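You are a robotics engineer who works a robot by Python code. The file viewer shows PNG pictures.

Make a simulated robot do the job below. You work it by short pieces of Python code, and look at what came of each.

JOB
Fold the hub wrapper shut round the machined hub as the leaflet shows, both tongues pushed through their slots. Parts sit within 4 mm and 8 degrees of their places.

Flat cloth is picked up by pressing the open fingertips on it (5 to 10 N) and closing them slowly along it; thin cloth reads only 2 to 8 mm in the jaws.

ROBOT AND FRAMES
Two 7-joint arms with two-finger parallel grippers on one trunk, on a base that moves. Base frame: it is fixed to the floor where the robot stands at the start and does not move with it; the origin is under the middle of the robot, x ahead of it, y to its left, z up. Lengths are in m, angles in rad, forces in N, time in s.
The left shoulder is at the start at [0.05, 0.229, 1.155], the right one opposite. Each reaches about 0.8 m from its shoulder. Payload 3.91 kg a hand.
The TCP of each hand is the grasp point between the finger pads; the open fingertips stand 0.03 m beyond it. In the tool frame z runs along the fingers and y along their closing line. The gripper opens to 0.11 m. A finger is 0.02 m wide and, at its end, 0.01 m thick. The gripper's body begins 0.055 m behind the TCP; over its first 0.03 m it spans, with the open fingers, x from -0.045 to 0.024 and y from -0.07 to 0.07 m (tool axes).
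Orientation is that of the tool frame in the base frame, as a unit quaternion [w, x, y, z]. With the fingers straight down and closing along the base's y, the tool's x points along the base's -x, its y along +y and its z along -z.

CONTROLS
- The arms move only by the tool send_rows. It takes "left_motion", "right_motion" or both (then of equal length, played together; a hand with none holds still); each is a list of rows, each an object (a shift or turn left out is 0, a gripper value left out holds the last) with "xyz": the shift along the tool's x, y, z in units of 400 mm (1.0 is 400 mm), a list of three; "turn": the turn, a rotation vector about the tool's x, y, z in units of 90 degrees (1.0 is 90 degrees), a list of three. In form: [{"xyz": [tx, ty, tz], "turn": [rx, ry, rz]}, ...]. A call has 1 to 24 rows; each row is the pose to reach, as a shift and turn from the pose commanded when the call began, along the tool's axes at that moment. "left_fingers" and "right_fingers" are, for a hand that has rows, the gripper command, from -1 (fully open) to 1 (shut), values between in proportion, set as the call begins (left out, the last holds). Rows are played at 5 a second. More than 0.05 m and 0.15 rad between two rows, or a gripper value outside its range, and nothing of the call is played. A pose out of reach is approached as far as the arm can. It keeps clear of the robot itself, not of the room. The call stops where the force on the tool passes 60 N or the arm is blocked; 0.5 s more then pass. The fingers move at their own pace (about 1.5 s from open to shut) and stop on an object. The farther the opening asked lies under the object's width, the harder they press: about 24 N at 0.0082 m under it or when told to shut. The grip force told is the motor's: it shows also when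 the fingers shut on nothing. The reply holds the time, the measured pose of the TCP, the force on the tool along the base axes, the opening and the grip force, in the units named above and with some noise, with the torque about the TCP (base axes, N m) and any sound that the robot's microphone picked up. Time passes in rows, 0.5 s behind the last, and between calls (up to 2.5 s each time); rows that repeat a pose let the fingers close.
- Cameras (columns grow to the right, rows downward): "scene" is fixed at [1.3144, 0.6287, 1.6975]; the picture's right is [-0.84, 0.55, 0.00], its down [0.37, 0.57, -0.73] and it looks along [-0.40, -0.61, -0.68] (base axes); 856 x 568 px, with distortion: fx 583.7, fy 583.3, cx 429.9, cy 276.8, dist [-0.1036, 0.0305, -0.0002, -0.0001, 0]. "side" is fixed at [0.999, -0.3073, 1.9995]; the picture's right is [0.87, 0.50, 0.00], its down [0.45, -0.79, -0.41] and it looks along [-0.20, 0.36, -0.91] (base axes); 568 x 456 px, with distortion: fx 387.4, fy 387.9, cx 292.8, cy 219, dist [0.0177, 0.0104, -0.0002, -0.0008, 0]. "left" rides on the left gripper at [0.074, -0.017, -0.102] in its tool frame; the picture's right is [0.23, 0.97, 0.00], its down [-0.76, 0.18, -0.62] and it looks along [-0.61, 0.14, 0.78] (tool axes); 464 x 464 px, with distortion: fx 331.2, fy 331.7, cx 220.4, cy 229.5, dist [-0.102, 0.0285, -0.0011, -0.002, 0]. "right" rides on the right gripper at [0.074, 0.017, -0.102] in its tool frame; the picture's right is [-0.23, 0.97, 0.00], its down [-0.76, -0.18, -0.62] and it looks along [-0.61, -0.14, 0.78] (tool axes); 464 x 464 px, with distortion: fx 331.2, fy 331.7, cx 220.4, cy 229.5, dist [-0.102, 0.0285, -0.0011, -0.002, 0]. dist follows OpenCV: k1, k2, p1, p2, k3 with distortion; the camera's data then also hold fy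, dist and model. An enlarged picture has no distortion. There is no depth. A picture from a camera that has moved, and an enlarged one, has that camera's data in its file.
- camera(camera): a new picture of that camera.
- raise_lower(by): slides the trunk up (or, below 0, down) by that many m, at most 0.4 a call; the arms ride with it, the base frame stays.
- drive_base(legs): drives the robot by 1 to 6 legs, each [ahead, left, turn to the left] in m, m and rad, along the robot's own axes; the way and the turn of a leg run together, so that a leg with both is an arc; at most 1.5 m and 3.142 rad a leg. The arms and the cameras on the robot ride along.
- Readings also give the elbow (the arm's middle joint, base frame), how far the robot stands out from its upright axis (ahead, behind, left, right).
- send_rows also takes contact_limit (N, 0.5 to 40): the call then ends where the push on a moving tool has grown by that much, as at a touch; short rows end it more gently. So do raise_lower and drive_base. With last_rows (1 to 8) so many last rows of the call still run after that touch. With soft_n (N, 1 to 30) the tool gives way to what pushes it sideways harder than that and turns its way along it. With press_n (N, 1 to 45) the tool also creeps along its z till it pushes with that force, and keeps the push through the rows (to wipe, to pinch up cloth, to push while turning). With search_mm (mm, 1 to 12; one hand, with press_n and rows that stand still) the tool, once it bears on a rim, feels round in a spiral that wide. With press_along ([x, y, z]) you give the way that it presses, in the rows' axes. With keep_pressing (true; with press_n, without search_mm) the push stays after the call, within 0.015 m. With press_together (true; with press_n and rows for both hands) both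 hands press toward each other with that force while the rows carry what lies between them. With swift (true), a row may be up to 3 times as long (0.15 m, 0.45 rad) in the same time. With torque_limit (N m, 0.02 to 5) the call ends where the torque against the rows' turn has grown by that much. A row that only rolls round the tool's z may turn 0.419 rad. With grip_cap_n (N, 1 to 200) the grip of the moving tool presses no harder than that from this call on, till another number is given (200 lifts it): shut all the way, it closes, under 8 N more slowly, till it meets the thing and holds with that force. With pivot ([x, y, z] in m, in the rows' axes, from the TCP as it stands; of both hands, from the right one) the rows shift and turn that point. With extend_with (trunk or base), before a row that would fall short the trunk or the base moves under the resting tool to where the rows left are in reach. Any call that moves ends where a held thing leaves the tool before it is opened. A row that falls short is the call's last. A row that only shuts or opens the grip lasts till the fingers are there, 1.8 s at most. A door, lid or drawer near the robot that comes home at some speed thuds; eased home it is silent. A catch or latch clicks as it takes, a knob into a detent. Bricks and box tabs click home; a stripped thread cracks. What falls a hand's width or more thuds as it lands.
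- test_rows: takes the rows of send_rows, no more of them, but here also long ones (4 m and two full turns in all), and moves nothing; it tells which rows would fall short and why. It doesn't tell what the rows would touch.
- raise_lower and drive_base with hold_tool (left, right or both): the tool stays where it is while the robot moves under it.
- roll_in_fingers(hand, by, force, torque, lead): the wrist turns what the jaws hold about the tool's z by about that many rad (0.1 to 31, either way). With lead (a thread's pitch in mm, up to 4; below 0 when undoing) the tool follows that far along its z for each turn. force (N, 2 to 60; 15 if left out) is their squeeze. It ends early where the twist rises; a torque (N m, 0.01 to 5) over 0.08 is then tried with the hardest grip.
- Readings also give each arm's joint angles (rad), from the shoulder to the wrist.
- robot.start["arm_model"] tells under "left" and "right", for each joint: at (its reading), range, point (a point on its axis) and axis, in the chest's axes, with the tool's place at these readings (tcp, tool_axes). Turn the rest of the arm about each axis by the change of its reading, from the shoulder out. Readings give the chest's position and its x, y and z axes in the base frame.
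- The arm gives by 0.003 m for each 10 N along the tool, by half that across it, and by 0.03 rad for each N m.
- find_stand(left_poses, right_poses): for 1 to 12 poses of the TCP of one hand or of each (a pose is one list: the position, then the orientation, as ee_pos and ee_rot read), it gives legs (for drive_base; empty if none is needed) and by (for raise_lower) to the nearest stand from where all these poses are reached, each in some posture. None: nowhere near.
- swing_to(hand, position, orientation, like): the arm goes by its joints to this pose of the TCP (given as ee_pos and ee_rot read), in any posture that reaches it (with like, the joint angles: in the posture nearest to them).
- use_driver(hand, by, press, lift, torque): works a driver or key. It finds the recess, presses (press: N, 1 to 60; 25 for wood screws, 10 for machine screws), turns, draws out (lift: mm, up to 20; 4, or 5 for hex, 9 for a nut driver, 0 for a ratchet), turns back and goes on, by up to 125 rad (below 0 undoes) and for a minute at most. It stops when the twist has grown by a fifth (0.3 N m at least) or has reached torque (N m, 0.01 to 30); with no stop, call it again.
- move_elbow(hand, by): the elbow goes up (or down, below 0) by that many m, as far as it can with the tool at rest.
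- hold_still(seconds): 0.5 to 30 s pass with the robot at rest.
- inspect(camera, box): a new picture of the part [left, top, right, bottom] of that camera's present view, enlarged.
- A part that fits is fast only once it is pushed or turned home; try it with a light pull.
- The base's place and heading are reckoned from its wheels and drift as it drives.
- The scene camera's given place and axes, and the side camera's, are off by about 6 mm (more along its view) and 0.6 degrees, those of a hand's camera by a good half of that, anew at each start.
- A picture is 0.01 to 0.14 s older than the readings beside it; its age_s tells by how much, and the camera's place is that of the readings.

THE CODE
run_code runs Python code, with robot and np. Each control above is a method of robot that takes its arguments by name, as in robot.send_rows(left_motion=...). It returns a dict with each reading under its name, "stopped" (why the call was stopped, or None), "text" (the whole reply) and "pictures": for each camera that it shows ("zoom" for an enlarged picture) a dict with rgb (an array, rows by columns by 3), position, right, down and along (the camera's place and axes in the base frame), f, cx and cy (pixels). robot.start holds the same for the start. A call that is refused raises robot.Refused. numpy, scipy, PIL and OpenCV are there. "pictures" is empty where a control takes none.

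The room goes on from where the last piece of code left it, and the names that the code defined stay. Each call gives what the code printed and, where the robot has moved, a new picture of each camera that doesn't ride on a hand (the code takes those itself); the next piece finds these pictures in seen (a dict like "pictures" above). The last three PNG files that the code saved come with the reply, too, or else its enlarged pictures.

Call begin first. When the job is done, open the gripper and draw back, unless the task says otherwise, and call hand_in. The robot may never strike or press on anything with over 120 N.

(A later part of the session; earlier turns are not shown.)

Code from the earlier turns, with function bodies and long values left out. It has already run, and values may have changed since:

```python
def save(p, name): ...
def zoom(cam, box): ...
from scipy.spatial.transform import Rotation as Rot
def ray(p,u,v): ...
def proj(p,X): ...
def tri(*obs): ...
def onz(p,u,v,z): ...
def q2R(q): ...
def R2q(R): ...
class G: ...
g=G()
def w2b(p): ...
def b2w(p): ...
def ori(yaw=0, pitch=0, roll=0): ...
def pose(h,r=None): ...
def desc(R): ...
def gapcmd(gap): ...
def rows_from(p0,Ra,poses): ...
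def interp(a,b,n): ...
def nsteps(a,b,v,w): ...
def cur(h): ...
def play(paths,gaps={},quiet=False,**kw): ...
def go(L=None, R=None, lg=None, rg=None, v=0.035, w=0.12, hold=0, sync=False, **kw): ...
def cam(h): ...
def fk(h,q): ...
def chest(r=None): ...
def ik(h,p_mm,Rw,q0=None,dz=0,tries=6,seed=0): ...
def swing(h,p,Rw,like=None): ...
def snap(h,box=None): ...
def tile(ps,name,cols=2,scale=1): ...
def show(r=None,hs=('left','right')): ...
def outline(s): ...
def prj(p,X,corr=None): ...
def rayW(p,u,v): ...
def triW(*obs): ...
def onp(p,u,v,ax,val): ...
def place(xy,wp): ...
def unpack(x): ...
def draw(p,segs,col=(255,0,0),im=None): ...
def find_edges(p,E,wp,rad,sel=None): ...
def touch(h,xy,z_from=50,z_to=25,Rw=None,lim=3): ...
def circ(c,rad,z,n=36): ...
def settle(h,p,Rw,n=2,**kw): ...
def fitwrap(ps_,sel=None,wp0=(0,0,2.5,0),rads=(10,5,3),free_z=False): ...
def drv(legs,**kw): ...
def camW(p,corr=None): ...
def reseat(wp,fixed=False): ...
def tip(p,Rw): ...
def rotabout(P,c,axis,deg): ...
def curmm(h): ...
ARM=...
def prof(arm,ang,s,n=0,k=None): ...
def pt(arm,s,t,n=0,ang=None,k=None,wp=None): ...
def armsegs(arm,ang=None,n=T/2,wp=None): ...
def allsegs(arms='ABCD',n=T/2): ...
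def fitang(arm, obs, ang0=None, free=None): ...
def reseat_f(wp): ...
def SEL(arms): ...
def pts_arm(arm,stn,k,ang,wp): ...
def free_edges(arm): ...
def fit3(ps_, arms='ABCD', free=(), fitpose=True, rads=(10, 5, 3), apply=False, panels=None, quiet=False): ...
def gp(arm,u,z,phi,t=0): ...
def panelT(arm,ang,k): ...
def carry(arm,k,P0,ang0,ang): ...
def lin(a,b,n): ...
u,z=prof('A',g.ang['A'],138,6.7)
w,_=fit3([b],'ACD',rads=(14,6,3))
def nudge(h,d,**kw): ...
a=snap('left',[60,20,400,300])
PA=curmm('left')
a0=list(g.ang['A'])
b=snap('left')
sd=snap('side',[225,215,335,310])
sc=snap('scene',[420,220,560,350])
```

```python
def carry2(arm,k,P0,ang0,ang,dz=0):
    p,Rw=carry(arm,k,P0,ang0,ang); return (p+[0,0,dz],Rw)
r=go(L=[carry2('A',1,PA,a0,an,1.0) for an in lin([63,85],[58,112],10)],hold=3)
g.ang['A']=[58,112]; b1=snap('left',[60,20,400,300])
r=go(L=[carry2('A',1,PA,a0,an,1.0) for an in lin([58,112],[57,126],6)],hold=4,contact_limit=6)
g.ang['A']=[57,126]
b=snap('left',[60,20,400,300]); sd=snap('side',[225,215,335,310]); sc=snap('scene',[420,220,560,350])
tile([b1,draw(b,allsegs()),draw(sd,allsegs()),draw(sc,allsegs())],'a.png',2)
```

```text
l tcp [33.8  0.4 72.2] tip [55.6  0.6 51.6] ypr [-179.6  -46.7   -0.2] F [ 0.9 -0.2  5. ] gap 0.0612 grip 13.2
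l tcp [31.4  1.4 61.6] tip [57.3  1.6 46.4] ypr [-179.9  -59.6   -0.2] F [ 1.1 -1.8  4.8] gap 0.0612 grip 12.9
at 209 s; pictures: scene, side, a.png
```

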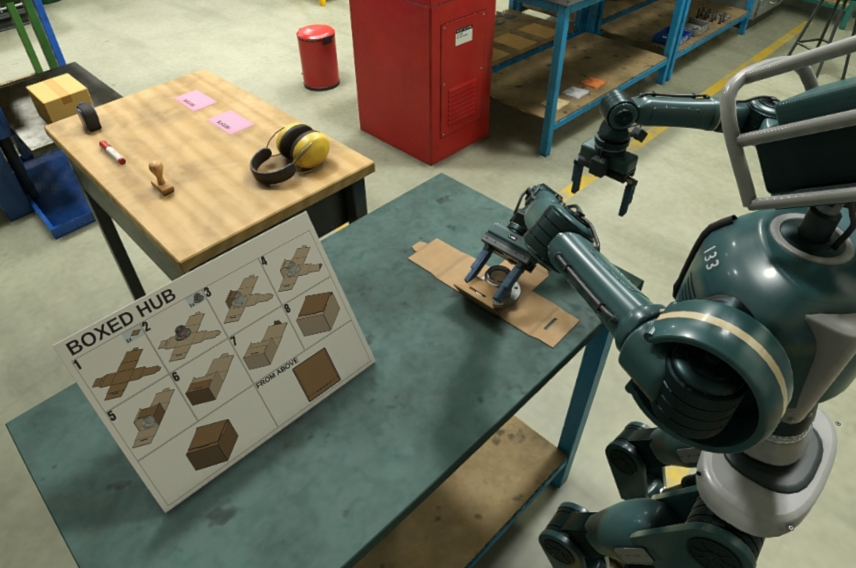

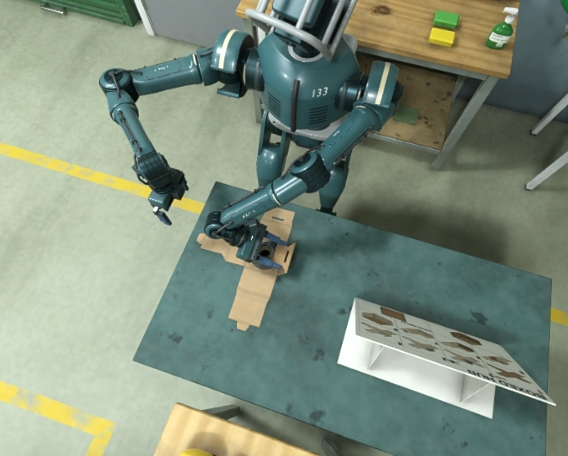

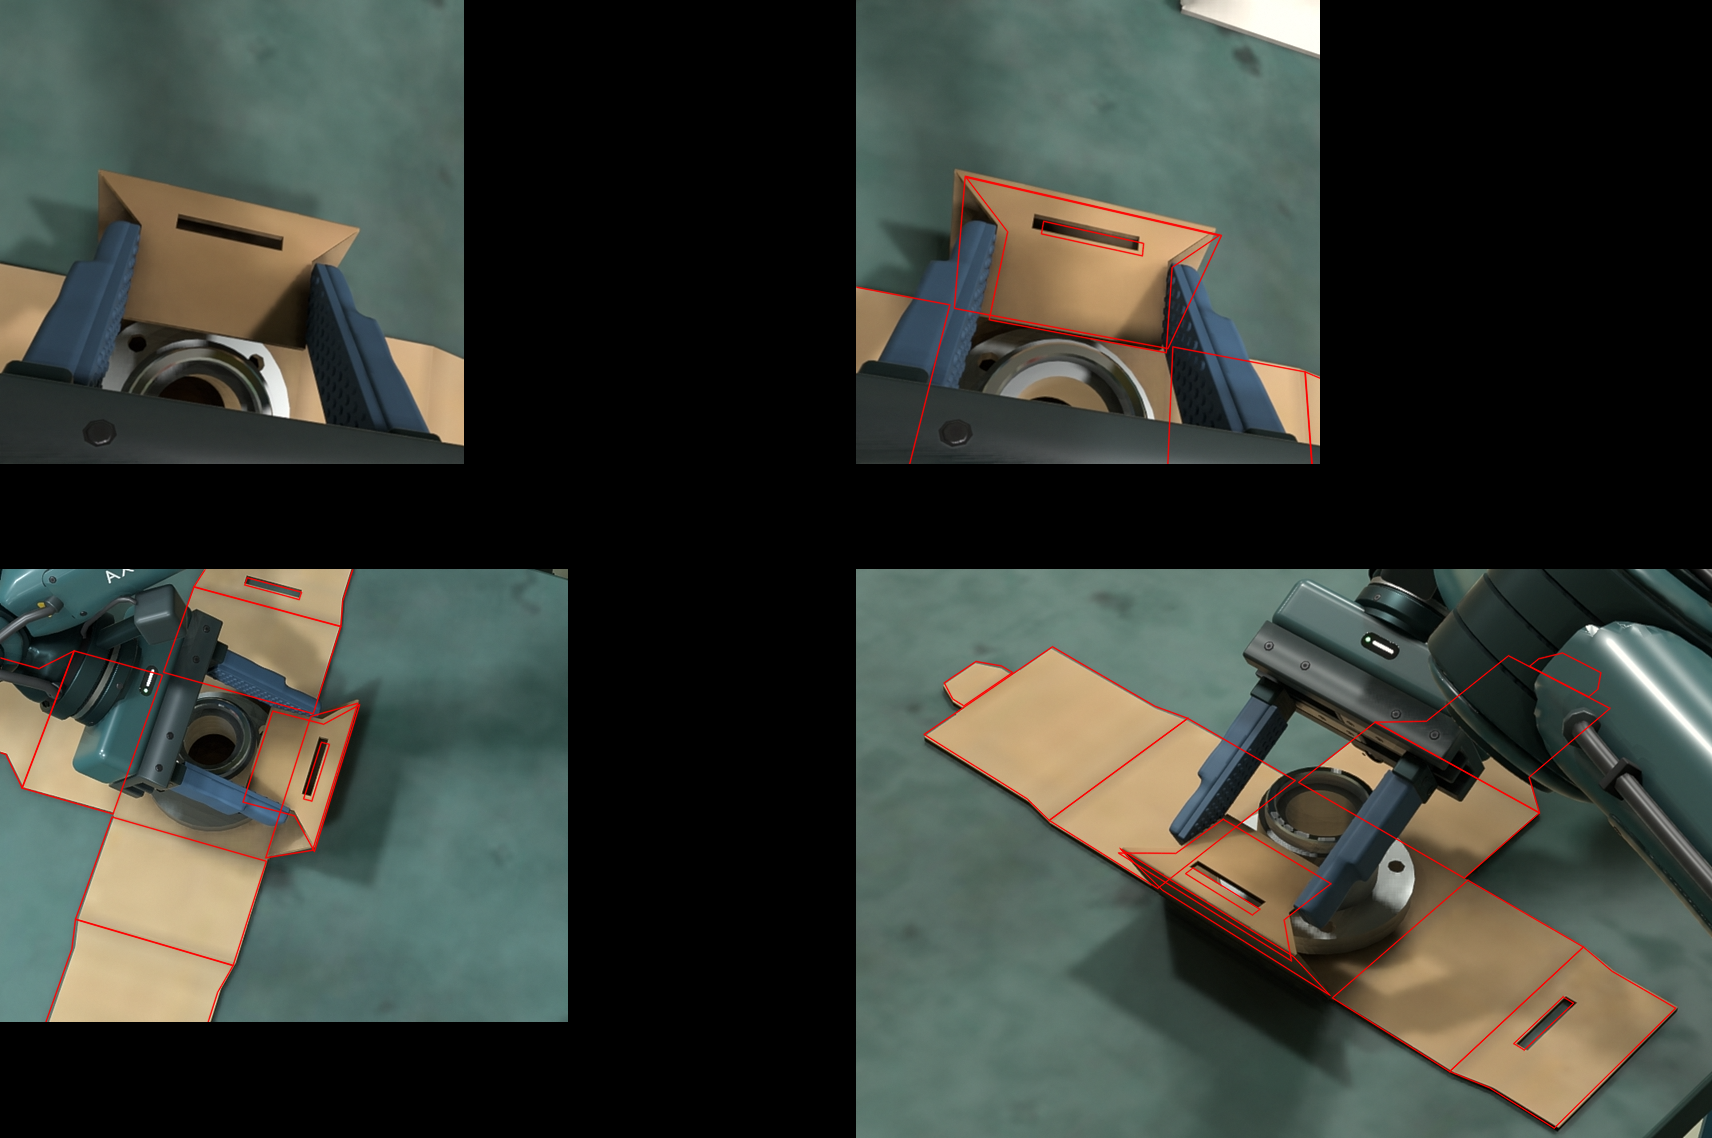

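```python
r=go(L=[carry2('A',1,PA,a0,an,1.0) for an in lin([57,126],[59,105],7)+lin([59,105],[88,85],10)],hold=3)
r=go(L=[carry2('A',1,PA,a0,an,1.0) for an in lin([88,85],[76,88],4)],hold=2)
r=go(L=(None,None),lg=0.085,hold=6)
p,Rw=curmm('left')
r=go(L=[(p+[-20,0,45],Rw),gp('A',90,130,100),gp('A',110,130,80)],hold=3)
g.ang['A']=[73,90]
b=snap('left'); sd=snap('side',[225,215,335,310]); sc=snap('scene',[420,220,560,350])
w,_=fit3([sd,sc],free=[('A',0),('A',1)],apply=True,rads=(12,5,3))
reseat_f([w[0],w[1],0,w[2]]); reseat([w[0],w[1],0,w[2]]); fit3([b],free=[('A',0),('A',1)])
tile([draw(b,allsegs(n=-1.25)),draw(sd,allsegs(n=-1.25)),draw(sc,allsegs(n=-1.25))],'a.png',2)
```

```text
l tcp [ 3.1  0.6 77.2] tip [25.9  0.7 57.7] ypr [-179.6  -49.5    0.1] F [0.2 0.9 0.4] gap 0.0612 grip 12.9
l tcp [17.4  0.2 84.7] tip [36.8  0.2 61.8] ypr [-179.8  -40.4    0.2] F [ 0.3 -1.9  0.8] gap 0.0612 grip 13.4
l tcp [17.4  0.2 84.8] tip [36.8  0.3 61.9] ypr [-179.7  -40.4    0.1] F [ 0.1 -0.3  0. ] gap 0.0852 grip 0.1
l tcp [113.4  -0.2 158.5] tip [108.2  -0.2 129. ] ypr [-179.9   10.    -0.2] F [-0.3 -0.1 -0.1] gap 0.0852 grip 0.1
fit wp [0.4 0.9 7.5] {'A': [77.6, 85.0]} n 257 res 0.25
fit wp [ 2.1  1.1 -1.3] {'A': [77.4, 86.0]} n 198 res 0.25
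at 220 s; pictures: scene, side, a.png
```

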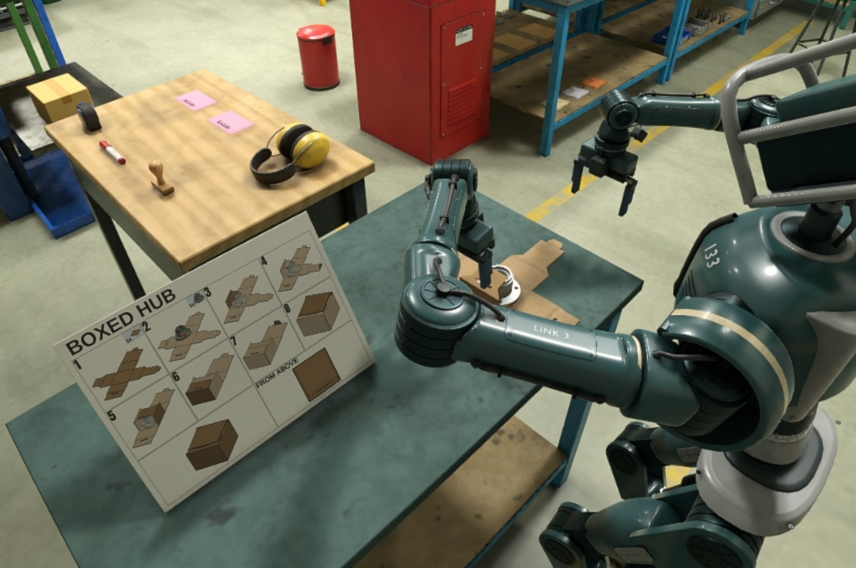

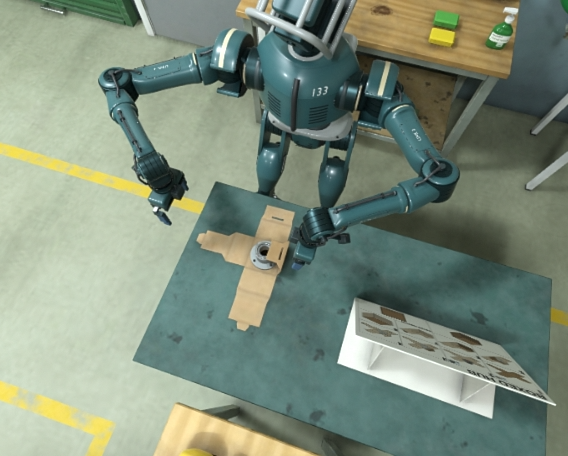

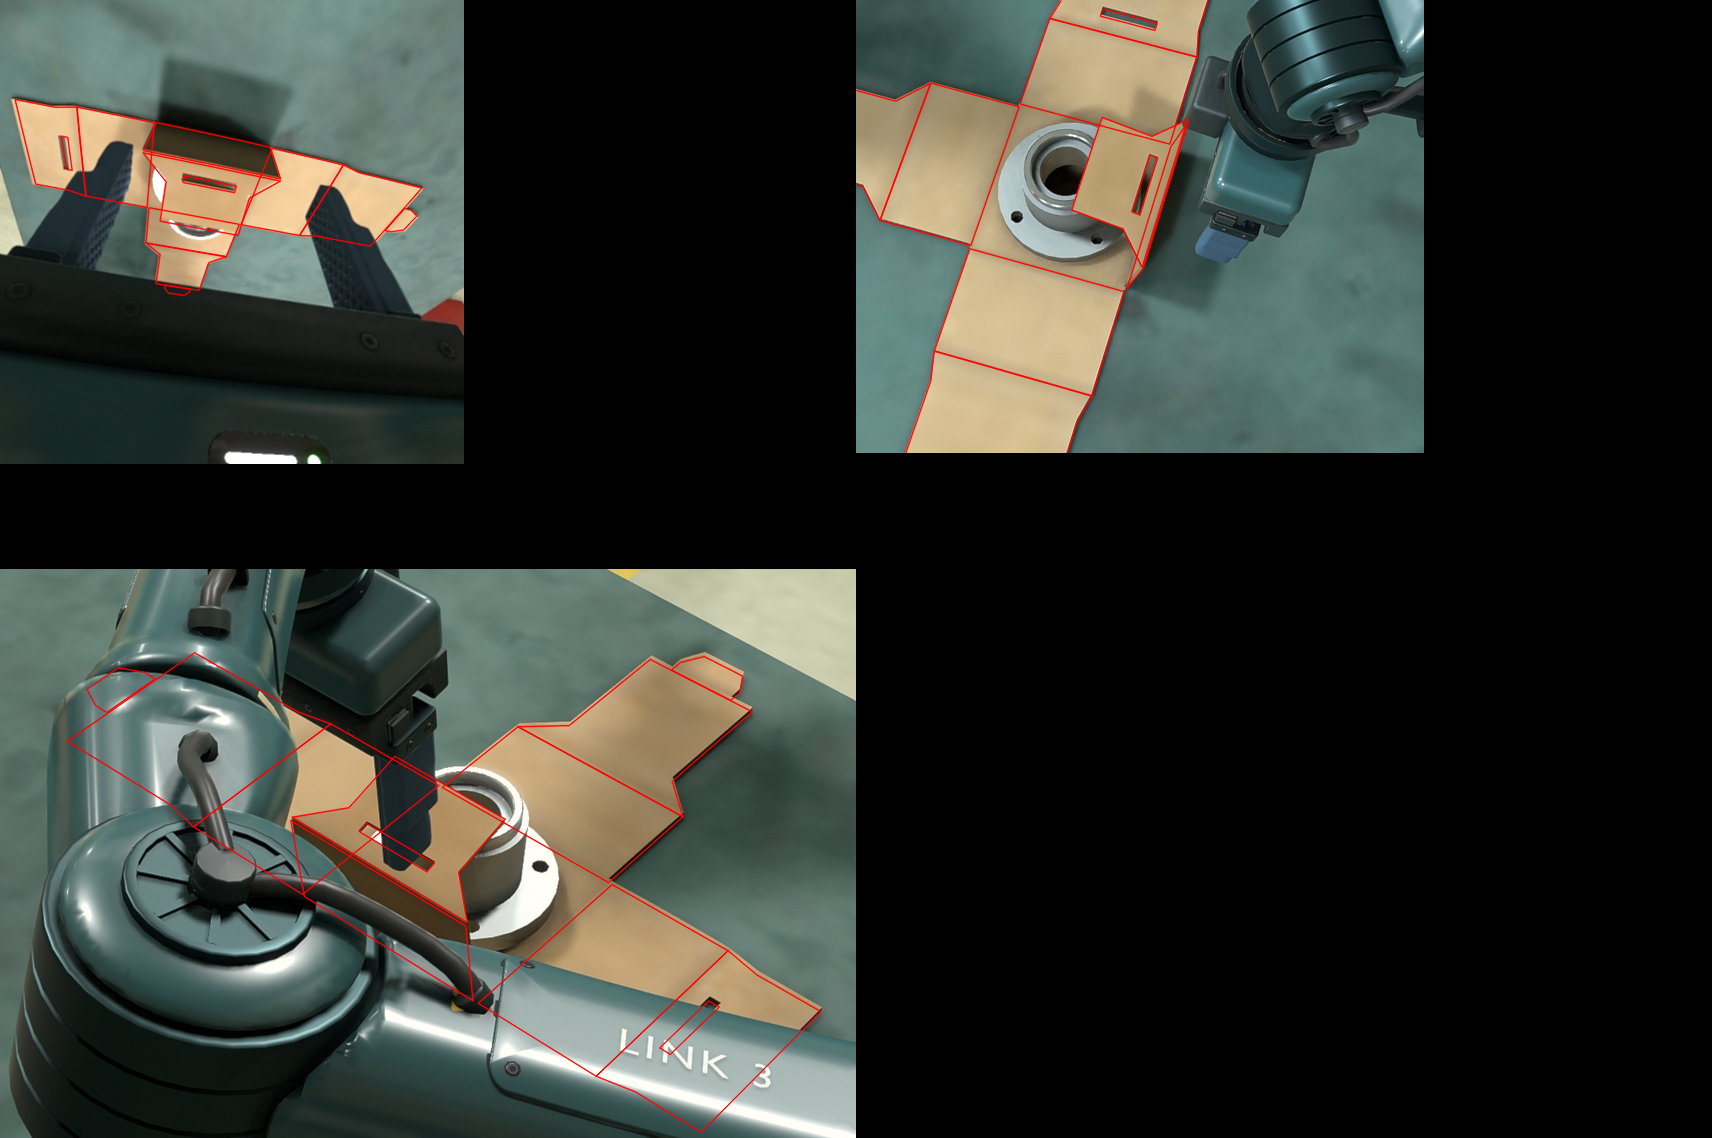

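```python
g.ang['A']=[77.5,85.5]
go(L=gp('A',170,150,80,40),quiet=True)
r=go(R=[gp('B',185,60,90),gp('B',183,25,90)],rg=0.078,hold=3,sync=True)
a=snap('right'); w,_=fit3([a],'B',rads=(8,4,3))
r=go(R=gp('B',183,5,90,-float(w[1])),v=0.008,hold=3)
r=go(R=gp('B',183,-4,90,-float(w[1])),v=0.0008,contact_limit=3)
a=snap('right'); w,_=fit3([a],'B',rads=(8,4,3))
tile([draw(a,allsegs('B'))],'a.png',1,2)
```

```text
r tcp [-183.7   -2.1   56.4] tip [-183.8   -1.8   26.4] ypr [-0.3 -0.3  0.5] F [ 0.6 -0.5 -0.2] gap 0.078 grip 0.0
fit wp [ 1.2 -1.2  0. ] {} n 60 res 0.49
r tcp [-182.5   -2.8   35.6] tip [-182.6   -2.5    5.6] ypr [-0.3 -0.3  0.5] F [-0.1 -0.2 -0.4] gap 0.078 grip 0.1
r tcp [-183.5   -1.7   29.3] tip [-183.6   -1.6   -0.7] ypr [-0.4 -0.3  0.3] F [-0.2  0.7  0.3] gap 0.0778 grip 0.0
  >> stopped in row 11 (right hand): the force on the tool changed by as much as was asked; the commanded pose now lies on the row's line, as far along as the tool got
fit wp [ 1.3 -1.1  0.4] {} n 47 res 0.24
at 226 s; pictures: scene, side, a.png
```

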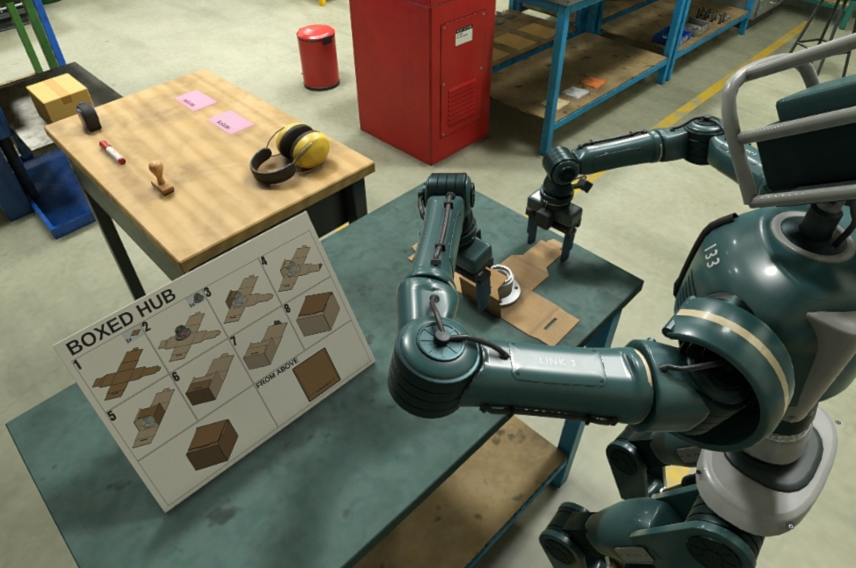

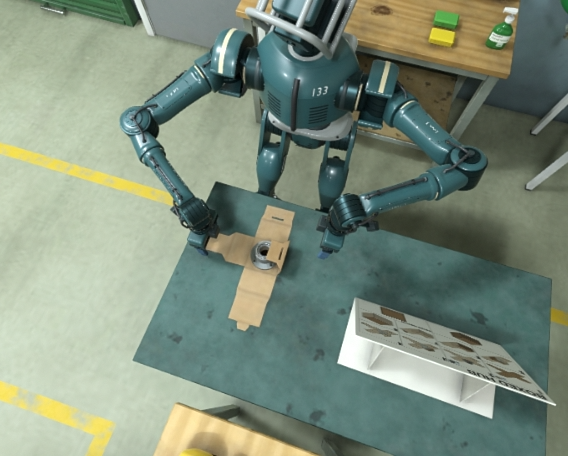

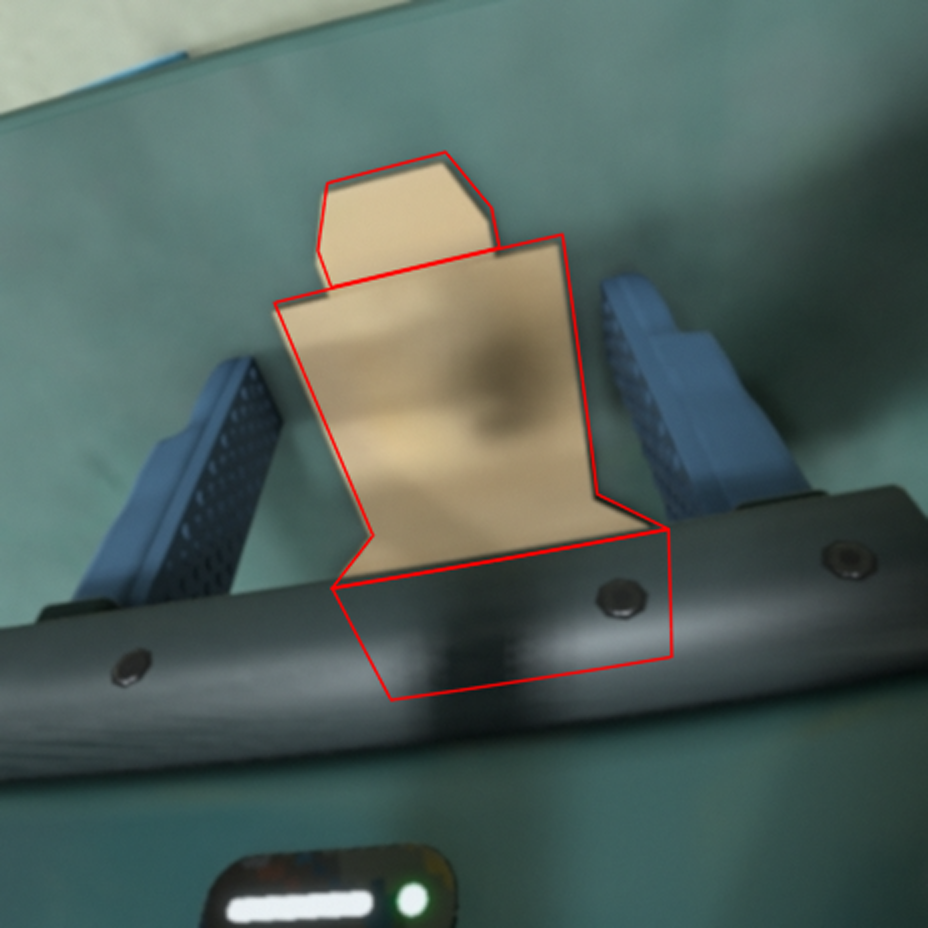

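```python
go(L=gp('A',230,150,85,90),quiet=True)
r=nudge('right',[0,0,-0.3],hold=1)
r=go(R=(None,None),rg=0.0,grip_cap_n=8,hold=8)
PB=curmm('right'); PB=(PB[0],PB[1])
if 0.055<r['right_finger_gap']<0.066:
    r=go(R=[carry('B',1,PB,[0,0,0],an) for an in lin([0,0,0],[20,0,0],10)],hold=2)
    if r['right_finger_gap']>0.055:
        r=go(R=[carry('B',1,PB,[0,0,0],an) for an in lin([20,0,0],[55,0,0],14)],hold=3)
        a=snap('right')
        r=go(R=[carry('B',1,PB,[0,0,0],an) for an in lin([55,0,0],[30,0,0],8)],hold=2)
        r=go(R=(None,None),rg=0.085,hold=5)
        p,Rw=curmm('right')
        r=go(R=[(p+Rw.apply([0,0,-40]),Rw),tip([-230,0,170],ori(-90,0))],hold=3,rg=0.085)
g.ang['B']=[26,0,0]
b=snap('right'); sd=snap('side',[180,195,330,345]); sc=snap('scene',[420,200,590,350])
w,_=fit3([sd,sc],free=[('B',0),('B',1)],apply=True,rads=(14,6,3))
reseat_f([w[0],w[1],0,w[2]]); reseat([w[0],w[1],0,w[2]]); fit3([b])
tile([a,draw(b,allsegs()),draw(sd,allsegs()),draw(sc,allsegs())],'a.png',2)
```

```text
r tcp [-183.4   -1.7   29.3] tip [-183.5   -1.5   -0.7] ypr [-0.4 -0.2  0.4] F [-0.   0.8  1.7] gap 0.0778 grip 0.1
r tcp [-183.1   -1.3   29.3] tip [-183.2   -1.1   -0.7] ypr [-0.4 -0.3  0.4] F [ 0.2 -0.1  0.2] gap 0.0615 grip 7.0
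r tcp [-167.3   -2.8   71.5] tip [-177.6   -2.7   43.3] ypr [ -0.1 -20.   -0. ] F [ 0.6  1.1 -1.1] gap 0.0615 grip 6.6
r tcp [-105.2    0.9  126. ] tip [-129.8    1.1  108.8] ypr [ -0.8 -55.1  -0.2] F [-0.5  0.6 -0.6] gap 0.0615 grip 6.3
r tcp [-150.9   -0.3   92. ] tip [-165.9   -0.2   66. ] ypr [ -0.4 -30.   -0.1] F [-1.2  0.2  0.9] gap 0.0615 grip 7.0
r tcp [-151.    -0.3   91.9] tip [-166.    -0.2   65.9] ypr [ -0.4 -30.   -0.1] F [-0.1  0.2 -0.1] gap 0.0853 grip 0.1
r tcp [-231.4    0.7  200. ] tip [-231.5    0.5  170. ] ypr [-89.9   0.4  -0.1] F [0.5 0.1 0.2] gap 0.0853 grip 0.0
fit wp [-1.  -0.2  0.2] {'B': [25.5, 0.8, 0.0]} n 432 res 0.24
fit wp [0.1 0.1 3.5] {} n 100 res 0.48
at 245 s; pictures: scene, side, a.png
```

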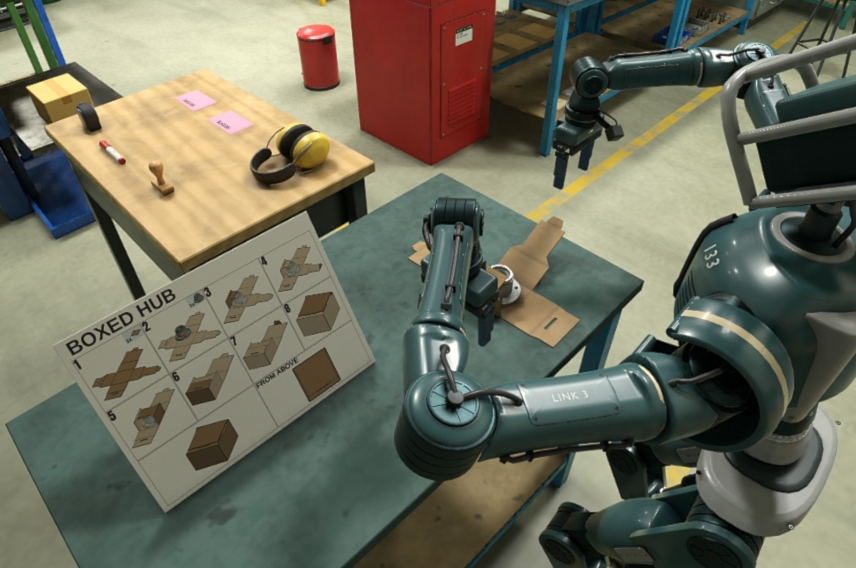

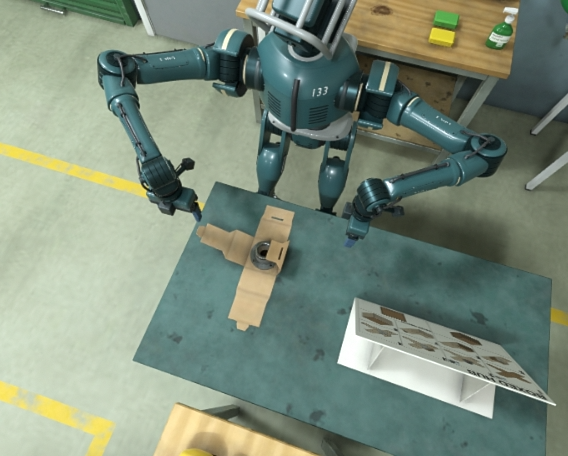

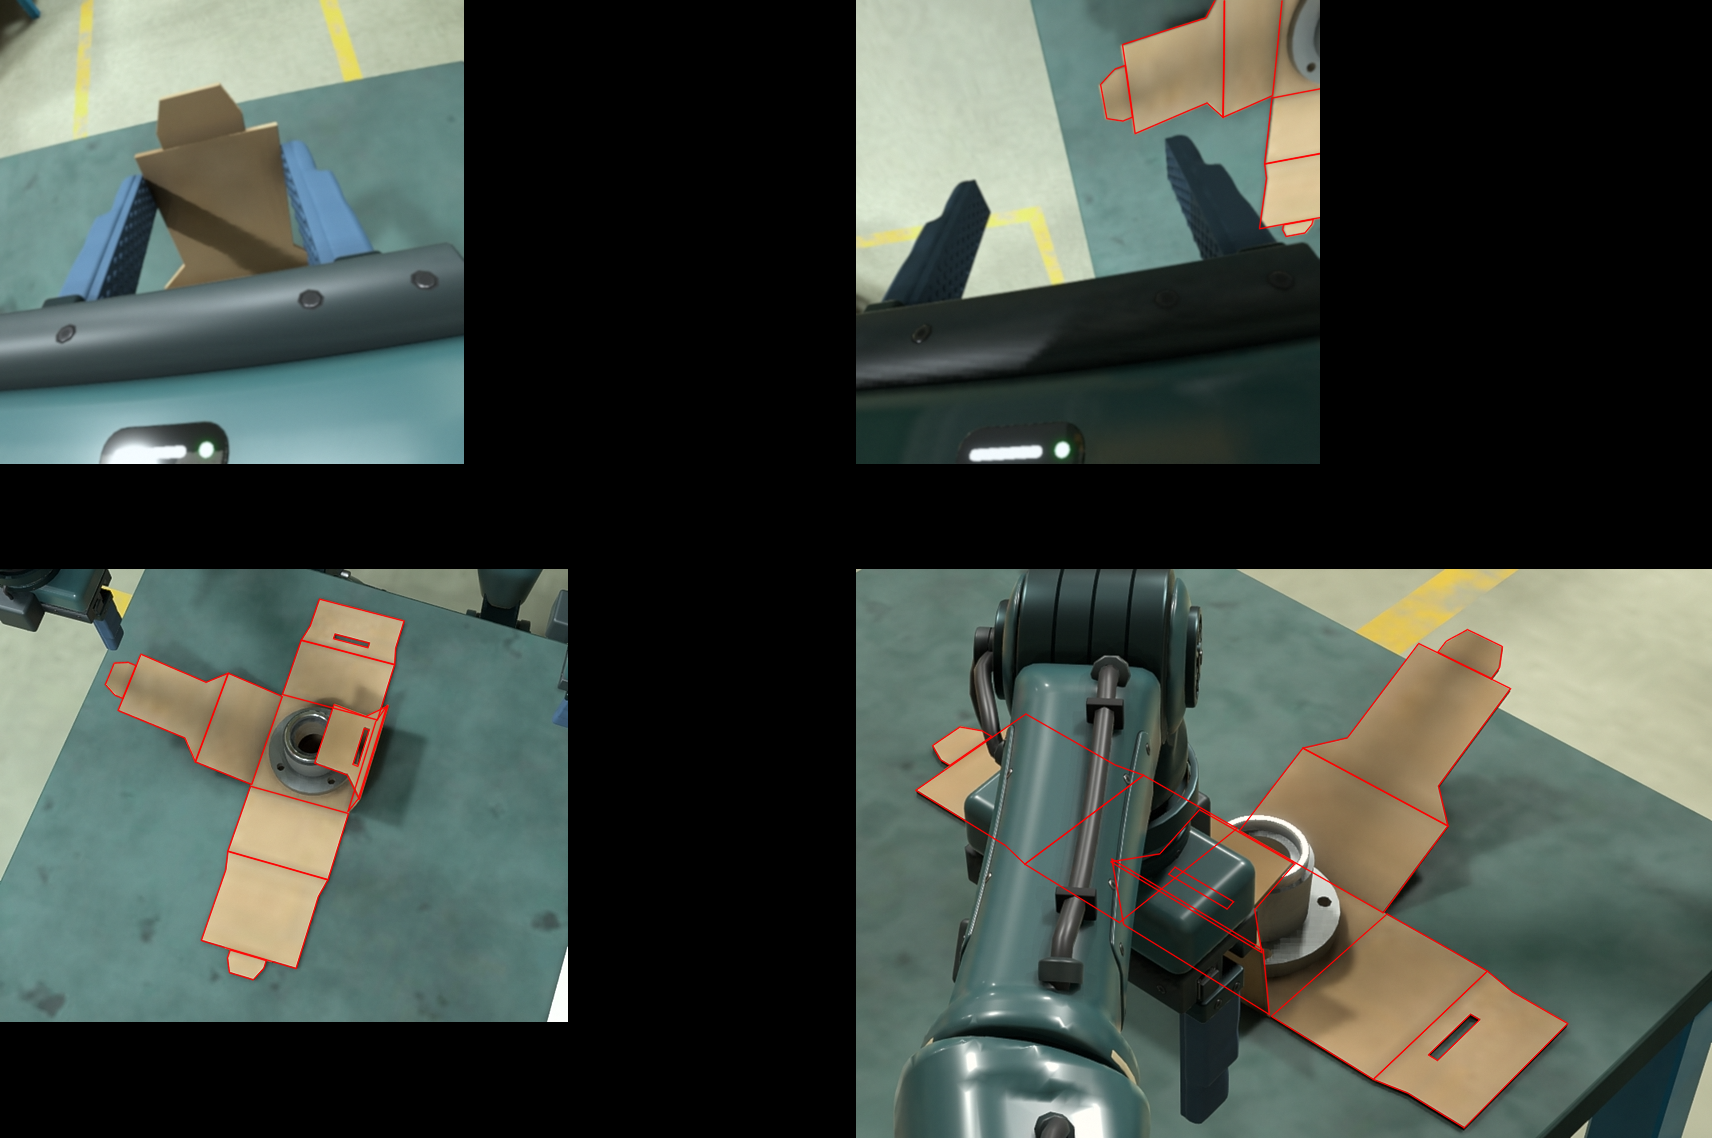

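```python
def gf(arm,u,z,phi,t=0,yaw=-90):
    # face pinch: closing axis in the fold plane
    d=ARM[arm]['d']; e=np.cross([0,0,1],d); ay=Rot.from_euler('z',yaw,degrees=True).apply([0,1,0])
    return tip(d*u+e*t+[0,0,z],ori(yaw,0,(90-phi)*np.sign(-d@ay)))
bang=list(g.ang['B']); phi=sum(bang)
u,z=prof('B',bang,214.8); P0=gf('B',u,z,phi)
q=g.last['right_joint angles']
for an in [bang]+lin(bang,[8,0,132],5):
    Pq=carry('B',2,P0,bang,an); q,ep,er,m=ik('right',*Pq,q0=q); print(np.round(an),np.round(Pq[0]),np.round(q,2),round(ep,1),round(m,2))
u2,z2=prof('B',bang,240)
r=go(R=[gf('B',u2+30,z2+50,55),gf('B',u2,z2,phi)],rg=0.03,hold=4)
b=snap('right',[90,40,330,280]); tile([draw(b,allsegs('B'))],'a.png',1,2); print(r['right_joint angles'])
```

```text
[25.  1.  0.] [-225.   -0.   86.] [ 0.67  0.82 -0.56  1.42  2.04 -1.42  0.24] 0.0 0.59
[22.  1. 26.] [-219.   -0.   90.] [ 1.05  0.95 -1.03  1.56  1.9  -1.32  0.46] 0.0 0.69
[18.  0. 53.] [-208.   -0.   89.] [ 1.41  0.88 -1.45  1.64  1.71 -1.36  0.73] 0.0 0.64
[15.  0. 79.] [-195.   -0.   82.] [ 1.63  0.67 -1.74  1.64  1.57 -1.5   0.96] 0.0 0.51
[ 11.   0. 106.] [-181.   -0.   69.] [ 1.73  0.39 -2.    1.53  1.52 -1.64  1.11] 0.0 0.37
[  8.   0. 132.] [-170.   -0.   49.] [ 1.68  0.1  -2.19  1.33  1.5  -1.82  1.17] 0.0 0.19
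r tcp [-248.2    0.6   98. ] tip [-221.3    0.6   84.8] ypr [-89.8   0.5  63.8] F [-0.   0.  -0.1] gap 0.0376 grip 0.1
[1.389, 1.066, -1.684, 1.4, 2.719, -1.15, -0.133]
at 249 s; pictures: scene, side, a.png
```

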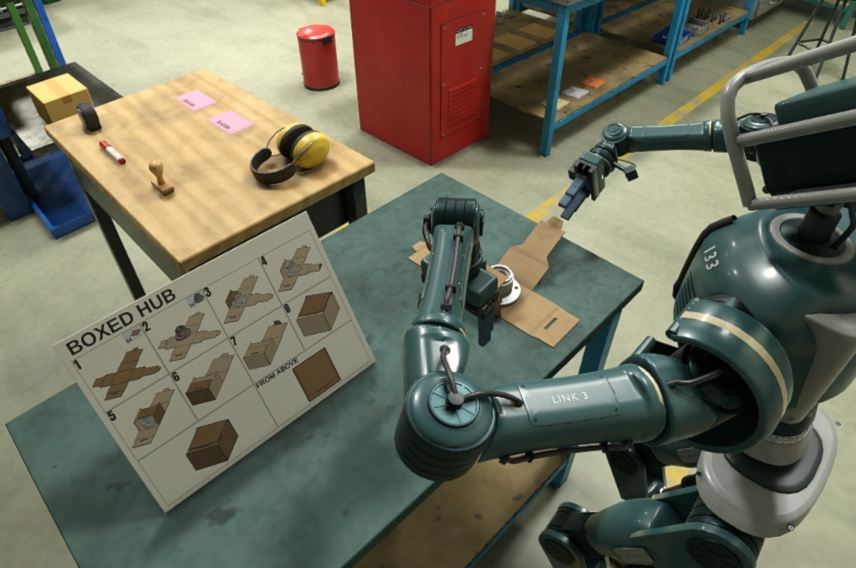

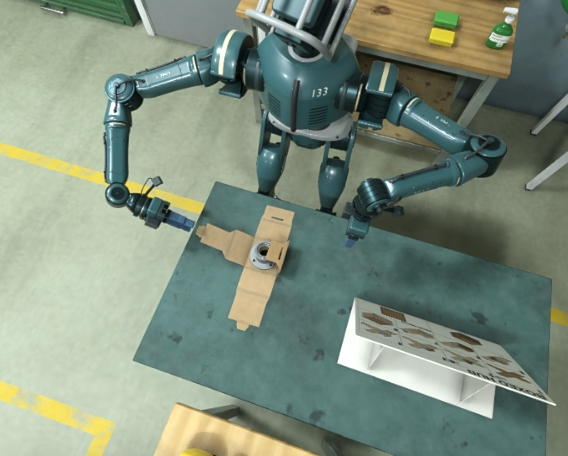

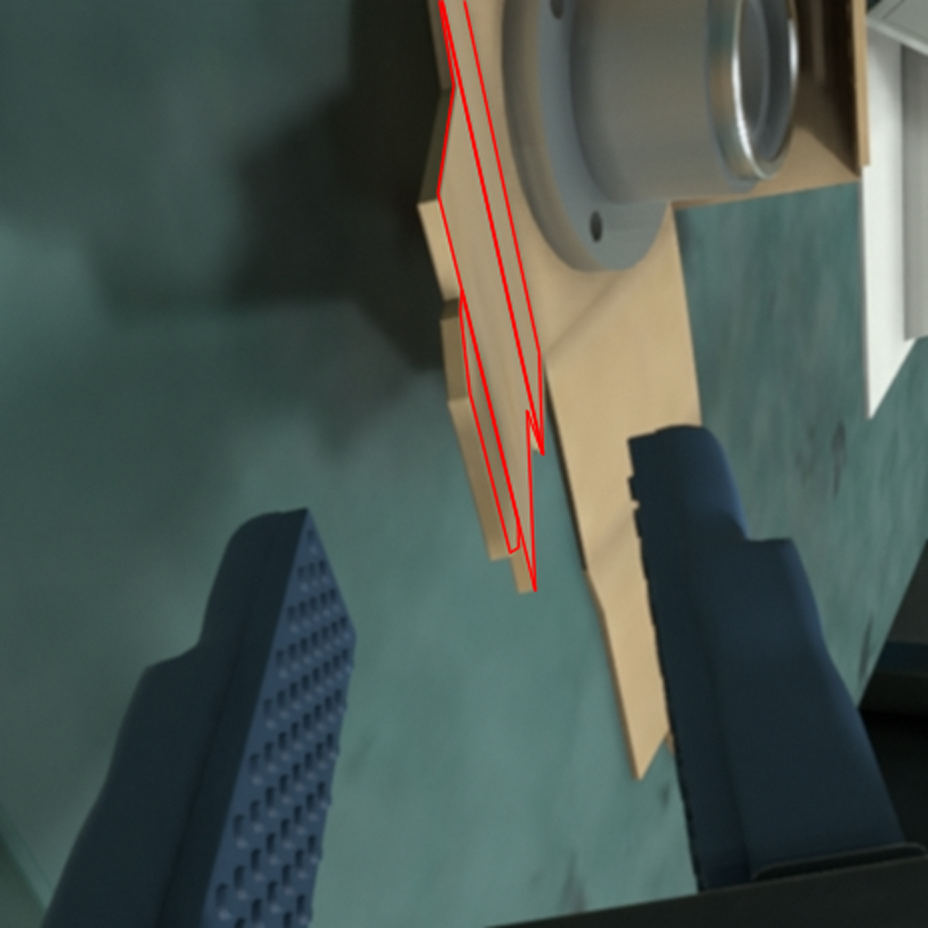

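```python
r=go(R=P0,rg=0.02,v=0.005,hold=4)
b=snap('right',[130,80,290,240])
r=go(R=(None,None),rg=0.0,grip_cap_n=20,hold=8)
c=snap('right',[130,80,290,240]); sd=snap('side',[165,200,245,270])
def fingersegs(h,gap):
    p,Rw=pose(h); p=p*1000; S_=[]
    for sg in(1,-1):
        P=[p+Rw.apply([x,sg*gap/2,z]) for x,z in[(10,-20),(10,30),(-10,30),(-10,-20)]]; S_+=list(zip(P[:-1],P[1:]))
    return S_
tile([draw(b,allsegs('B')),draw(c,fingersegs('right',2.5),(0,255,0),draw(c,allsegs('B'))),draw(sd,allsegs('B'))],'a.png',3)
```

```text
r tcp [-226.4    0.2   87.2] tip [-199.6    0.4   73.9] ypr [-89.5   0.2  63.6] F [-0.  0.  0.] gap 0.0226 grip 0.1
r tcp [-226.5    0.1   87.1] tip [-199.6    0.3   73.8] ypr [-89.7   0.1  63.6] F [ 0.  -0.   0.1] gap 0.0021 grip 23.8
at 255 s; pictures: scene, side, a.png
```

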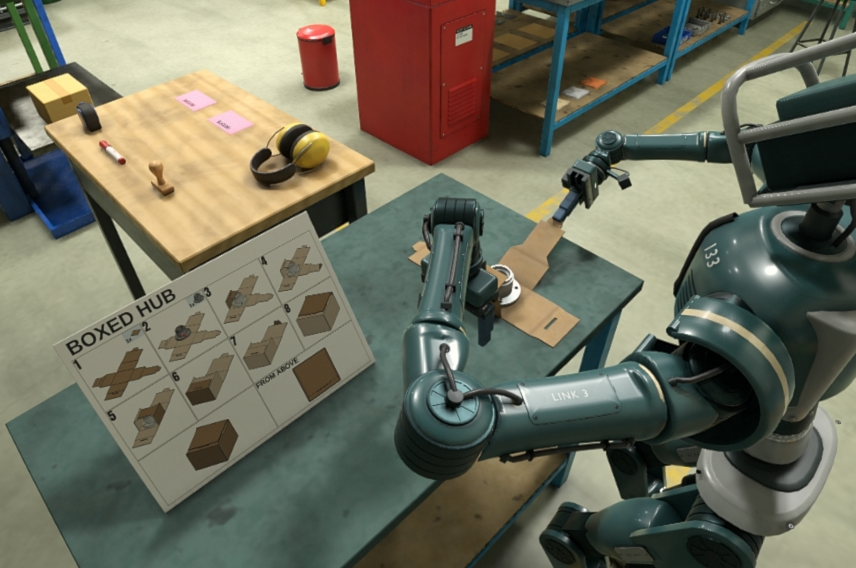

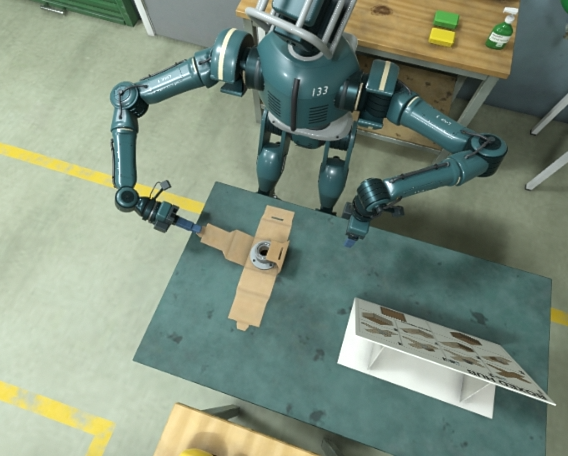

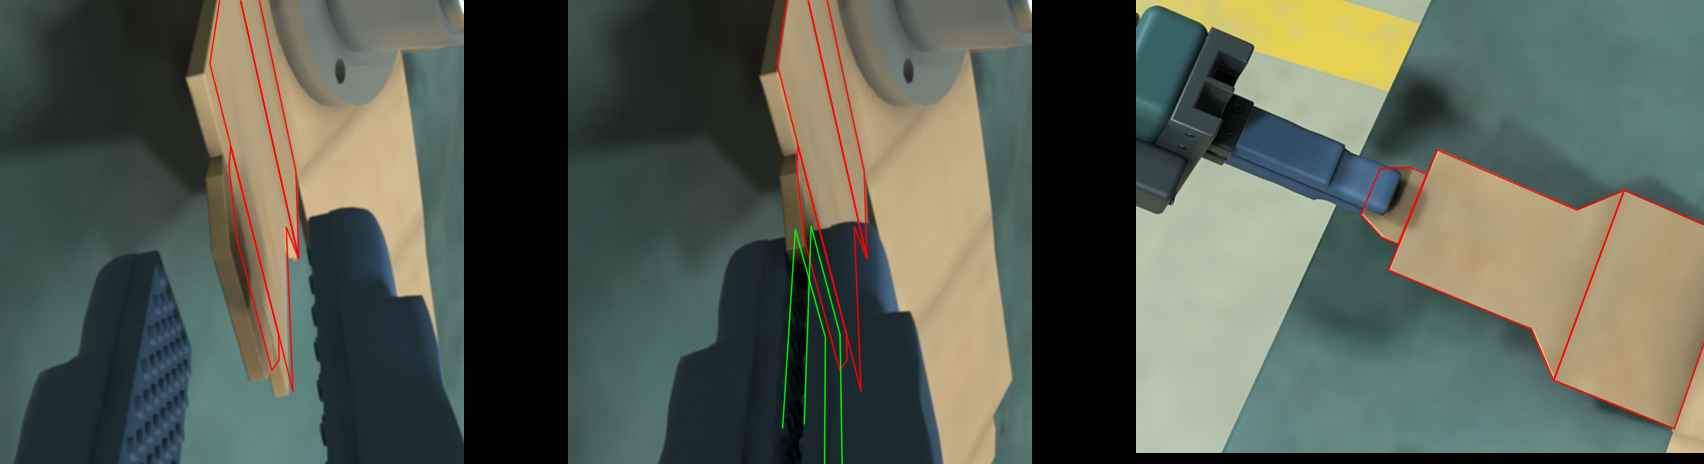

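```python
PB=curmm('right'); PB=(PB[0]+(pose('right')[0]*1000-PB[0])*0, PB[1])
r=go(R=[carry('B',2,PB,bang,an) for an in lin(bang,[18,0,70],18)],hold=3)
g.ang['B']=[18,0,70]; b=snap('right',[100,40,320,260])
if not r['stopped'] and r['right_finger_gap']>0.001:
    r=go(R=[carry('B',2,PB,bang,an) for an in lin([18,0,70],[12,0,115],14)],hold=3)
g.ang['B']=[12,0,115]; c=snap('right',[100,40,320,260]); sc=snap('scene',[490,200,590,290])
tile([b,draw(c,allsegs('B')),draw(sc,allsegs('B'))],'a.png',2)
```

```text
r tcp [-197.8    0.9   90.1] tip [-196.8    0.8   60.1] ypr [-90.1   0.1   1.9] F [-0.3  0.2  0.5] gap 0.0021 grip 24.0
r tcp [-175.    -0.5   65.3] tip [-193.    -0.8   41.3] ypr [-89.7   0.4 -37. ] F [-0.1  0.   0.6] gap 0.0021 grip 24.3
at 262 s; pictures: scene, side, a.png
```

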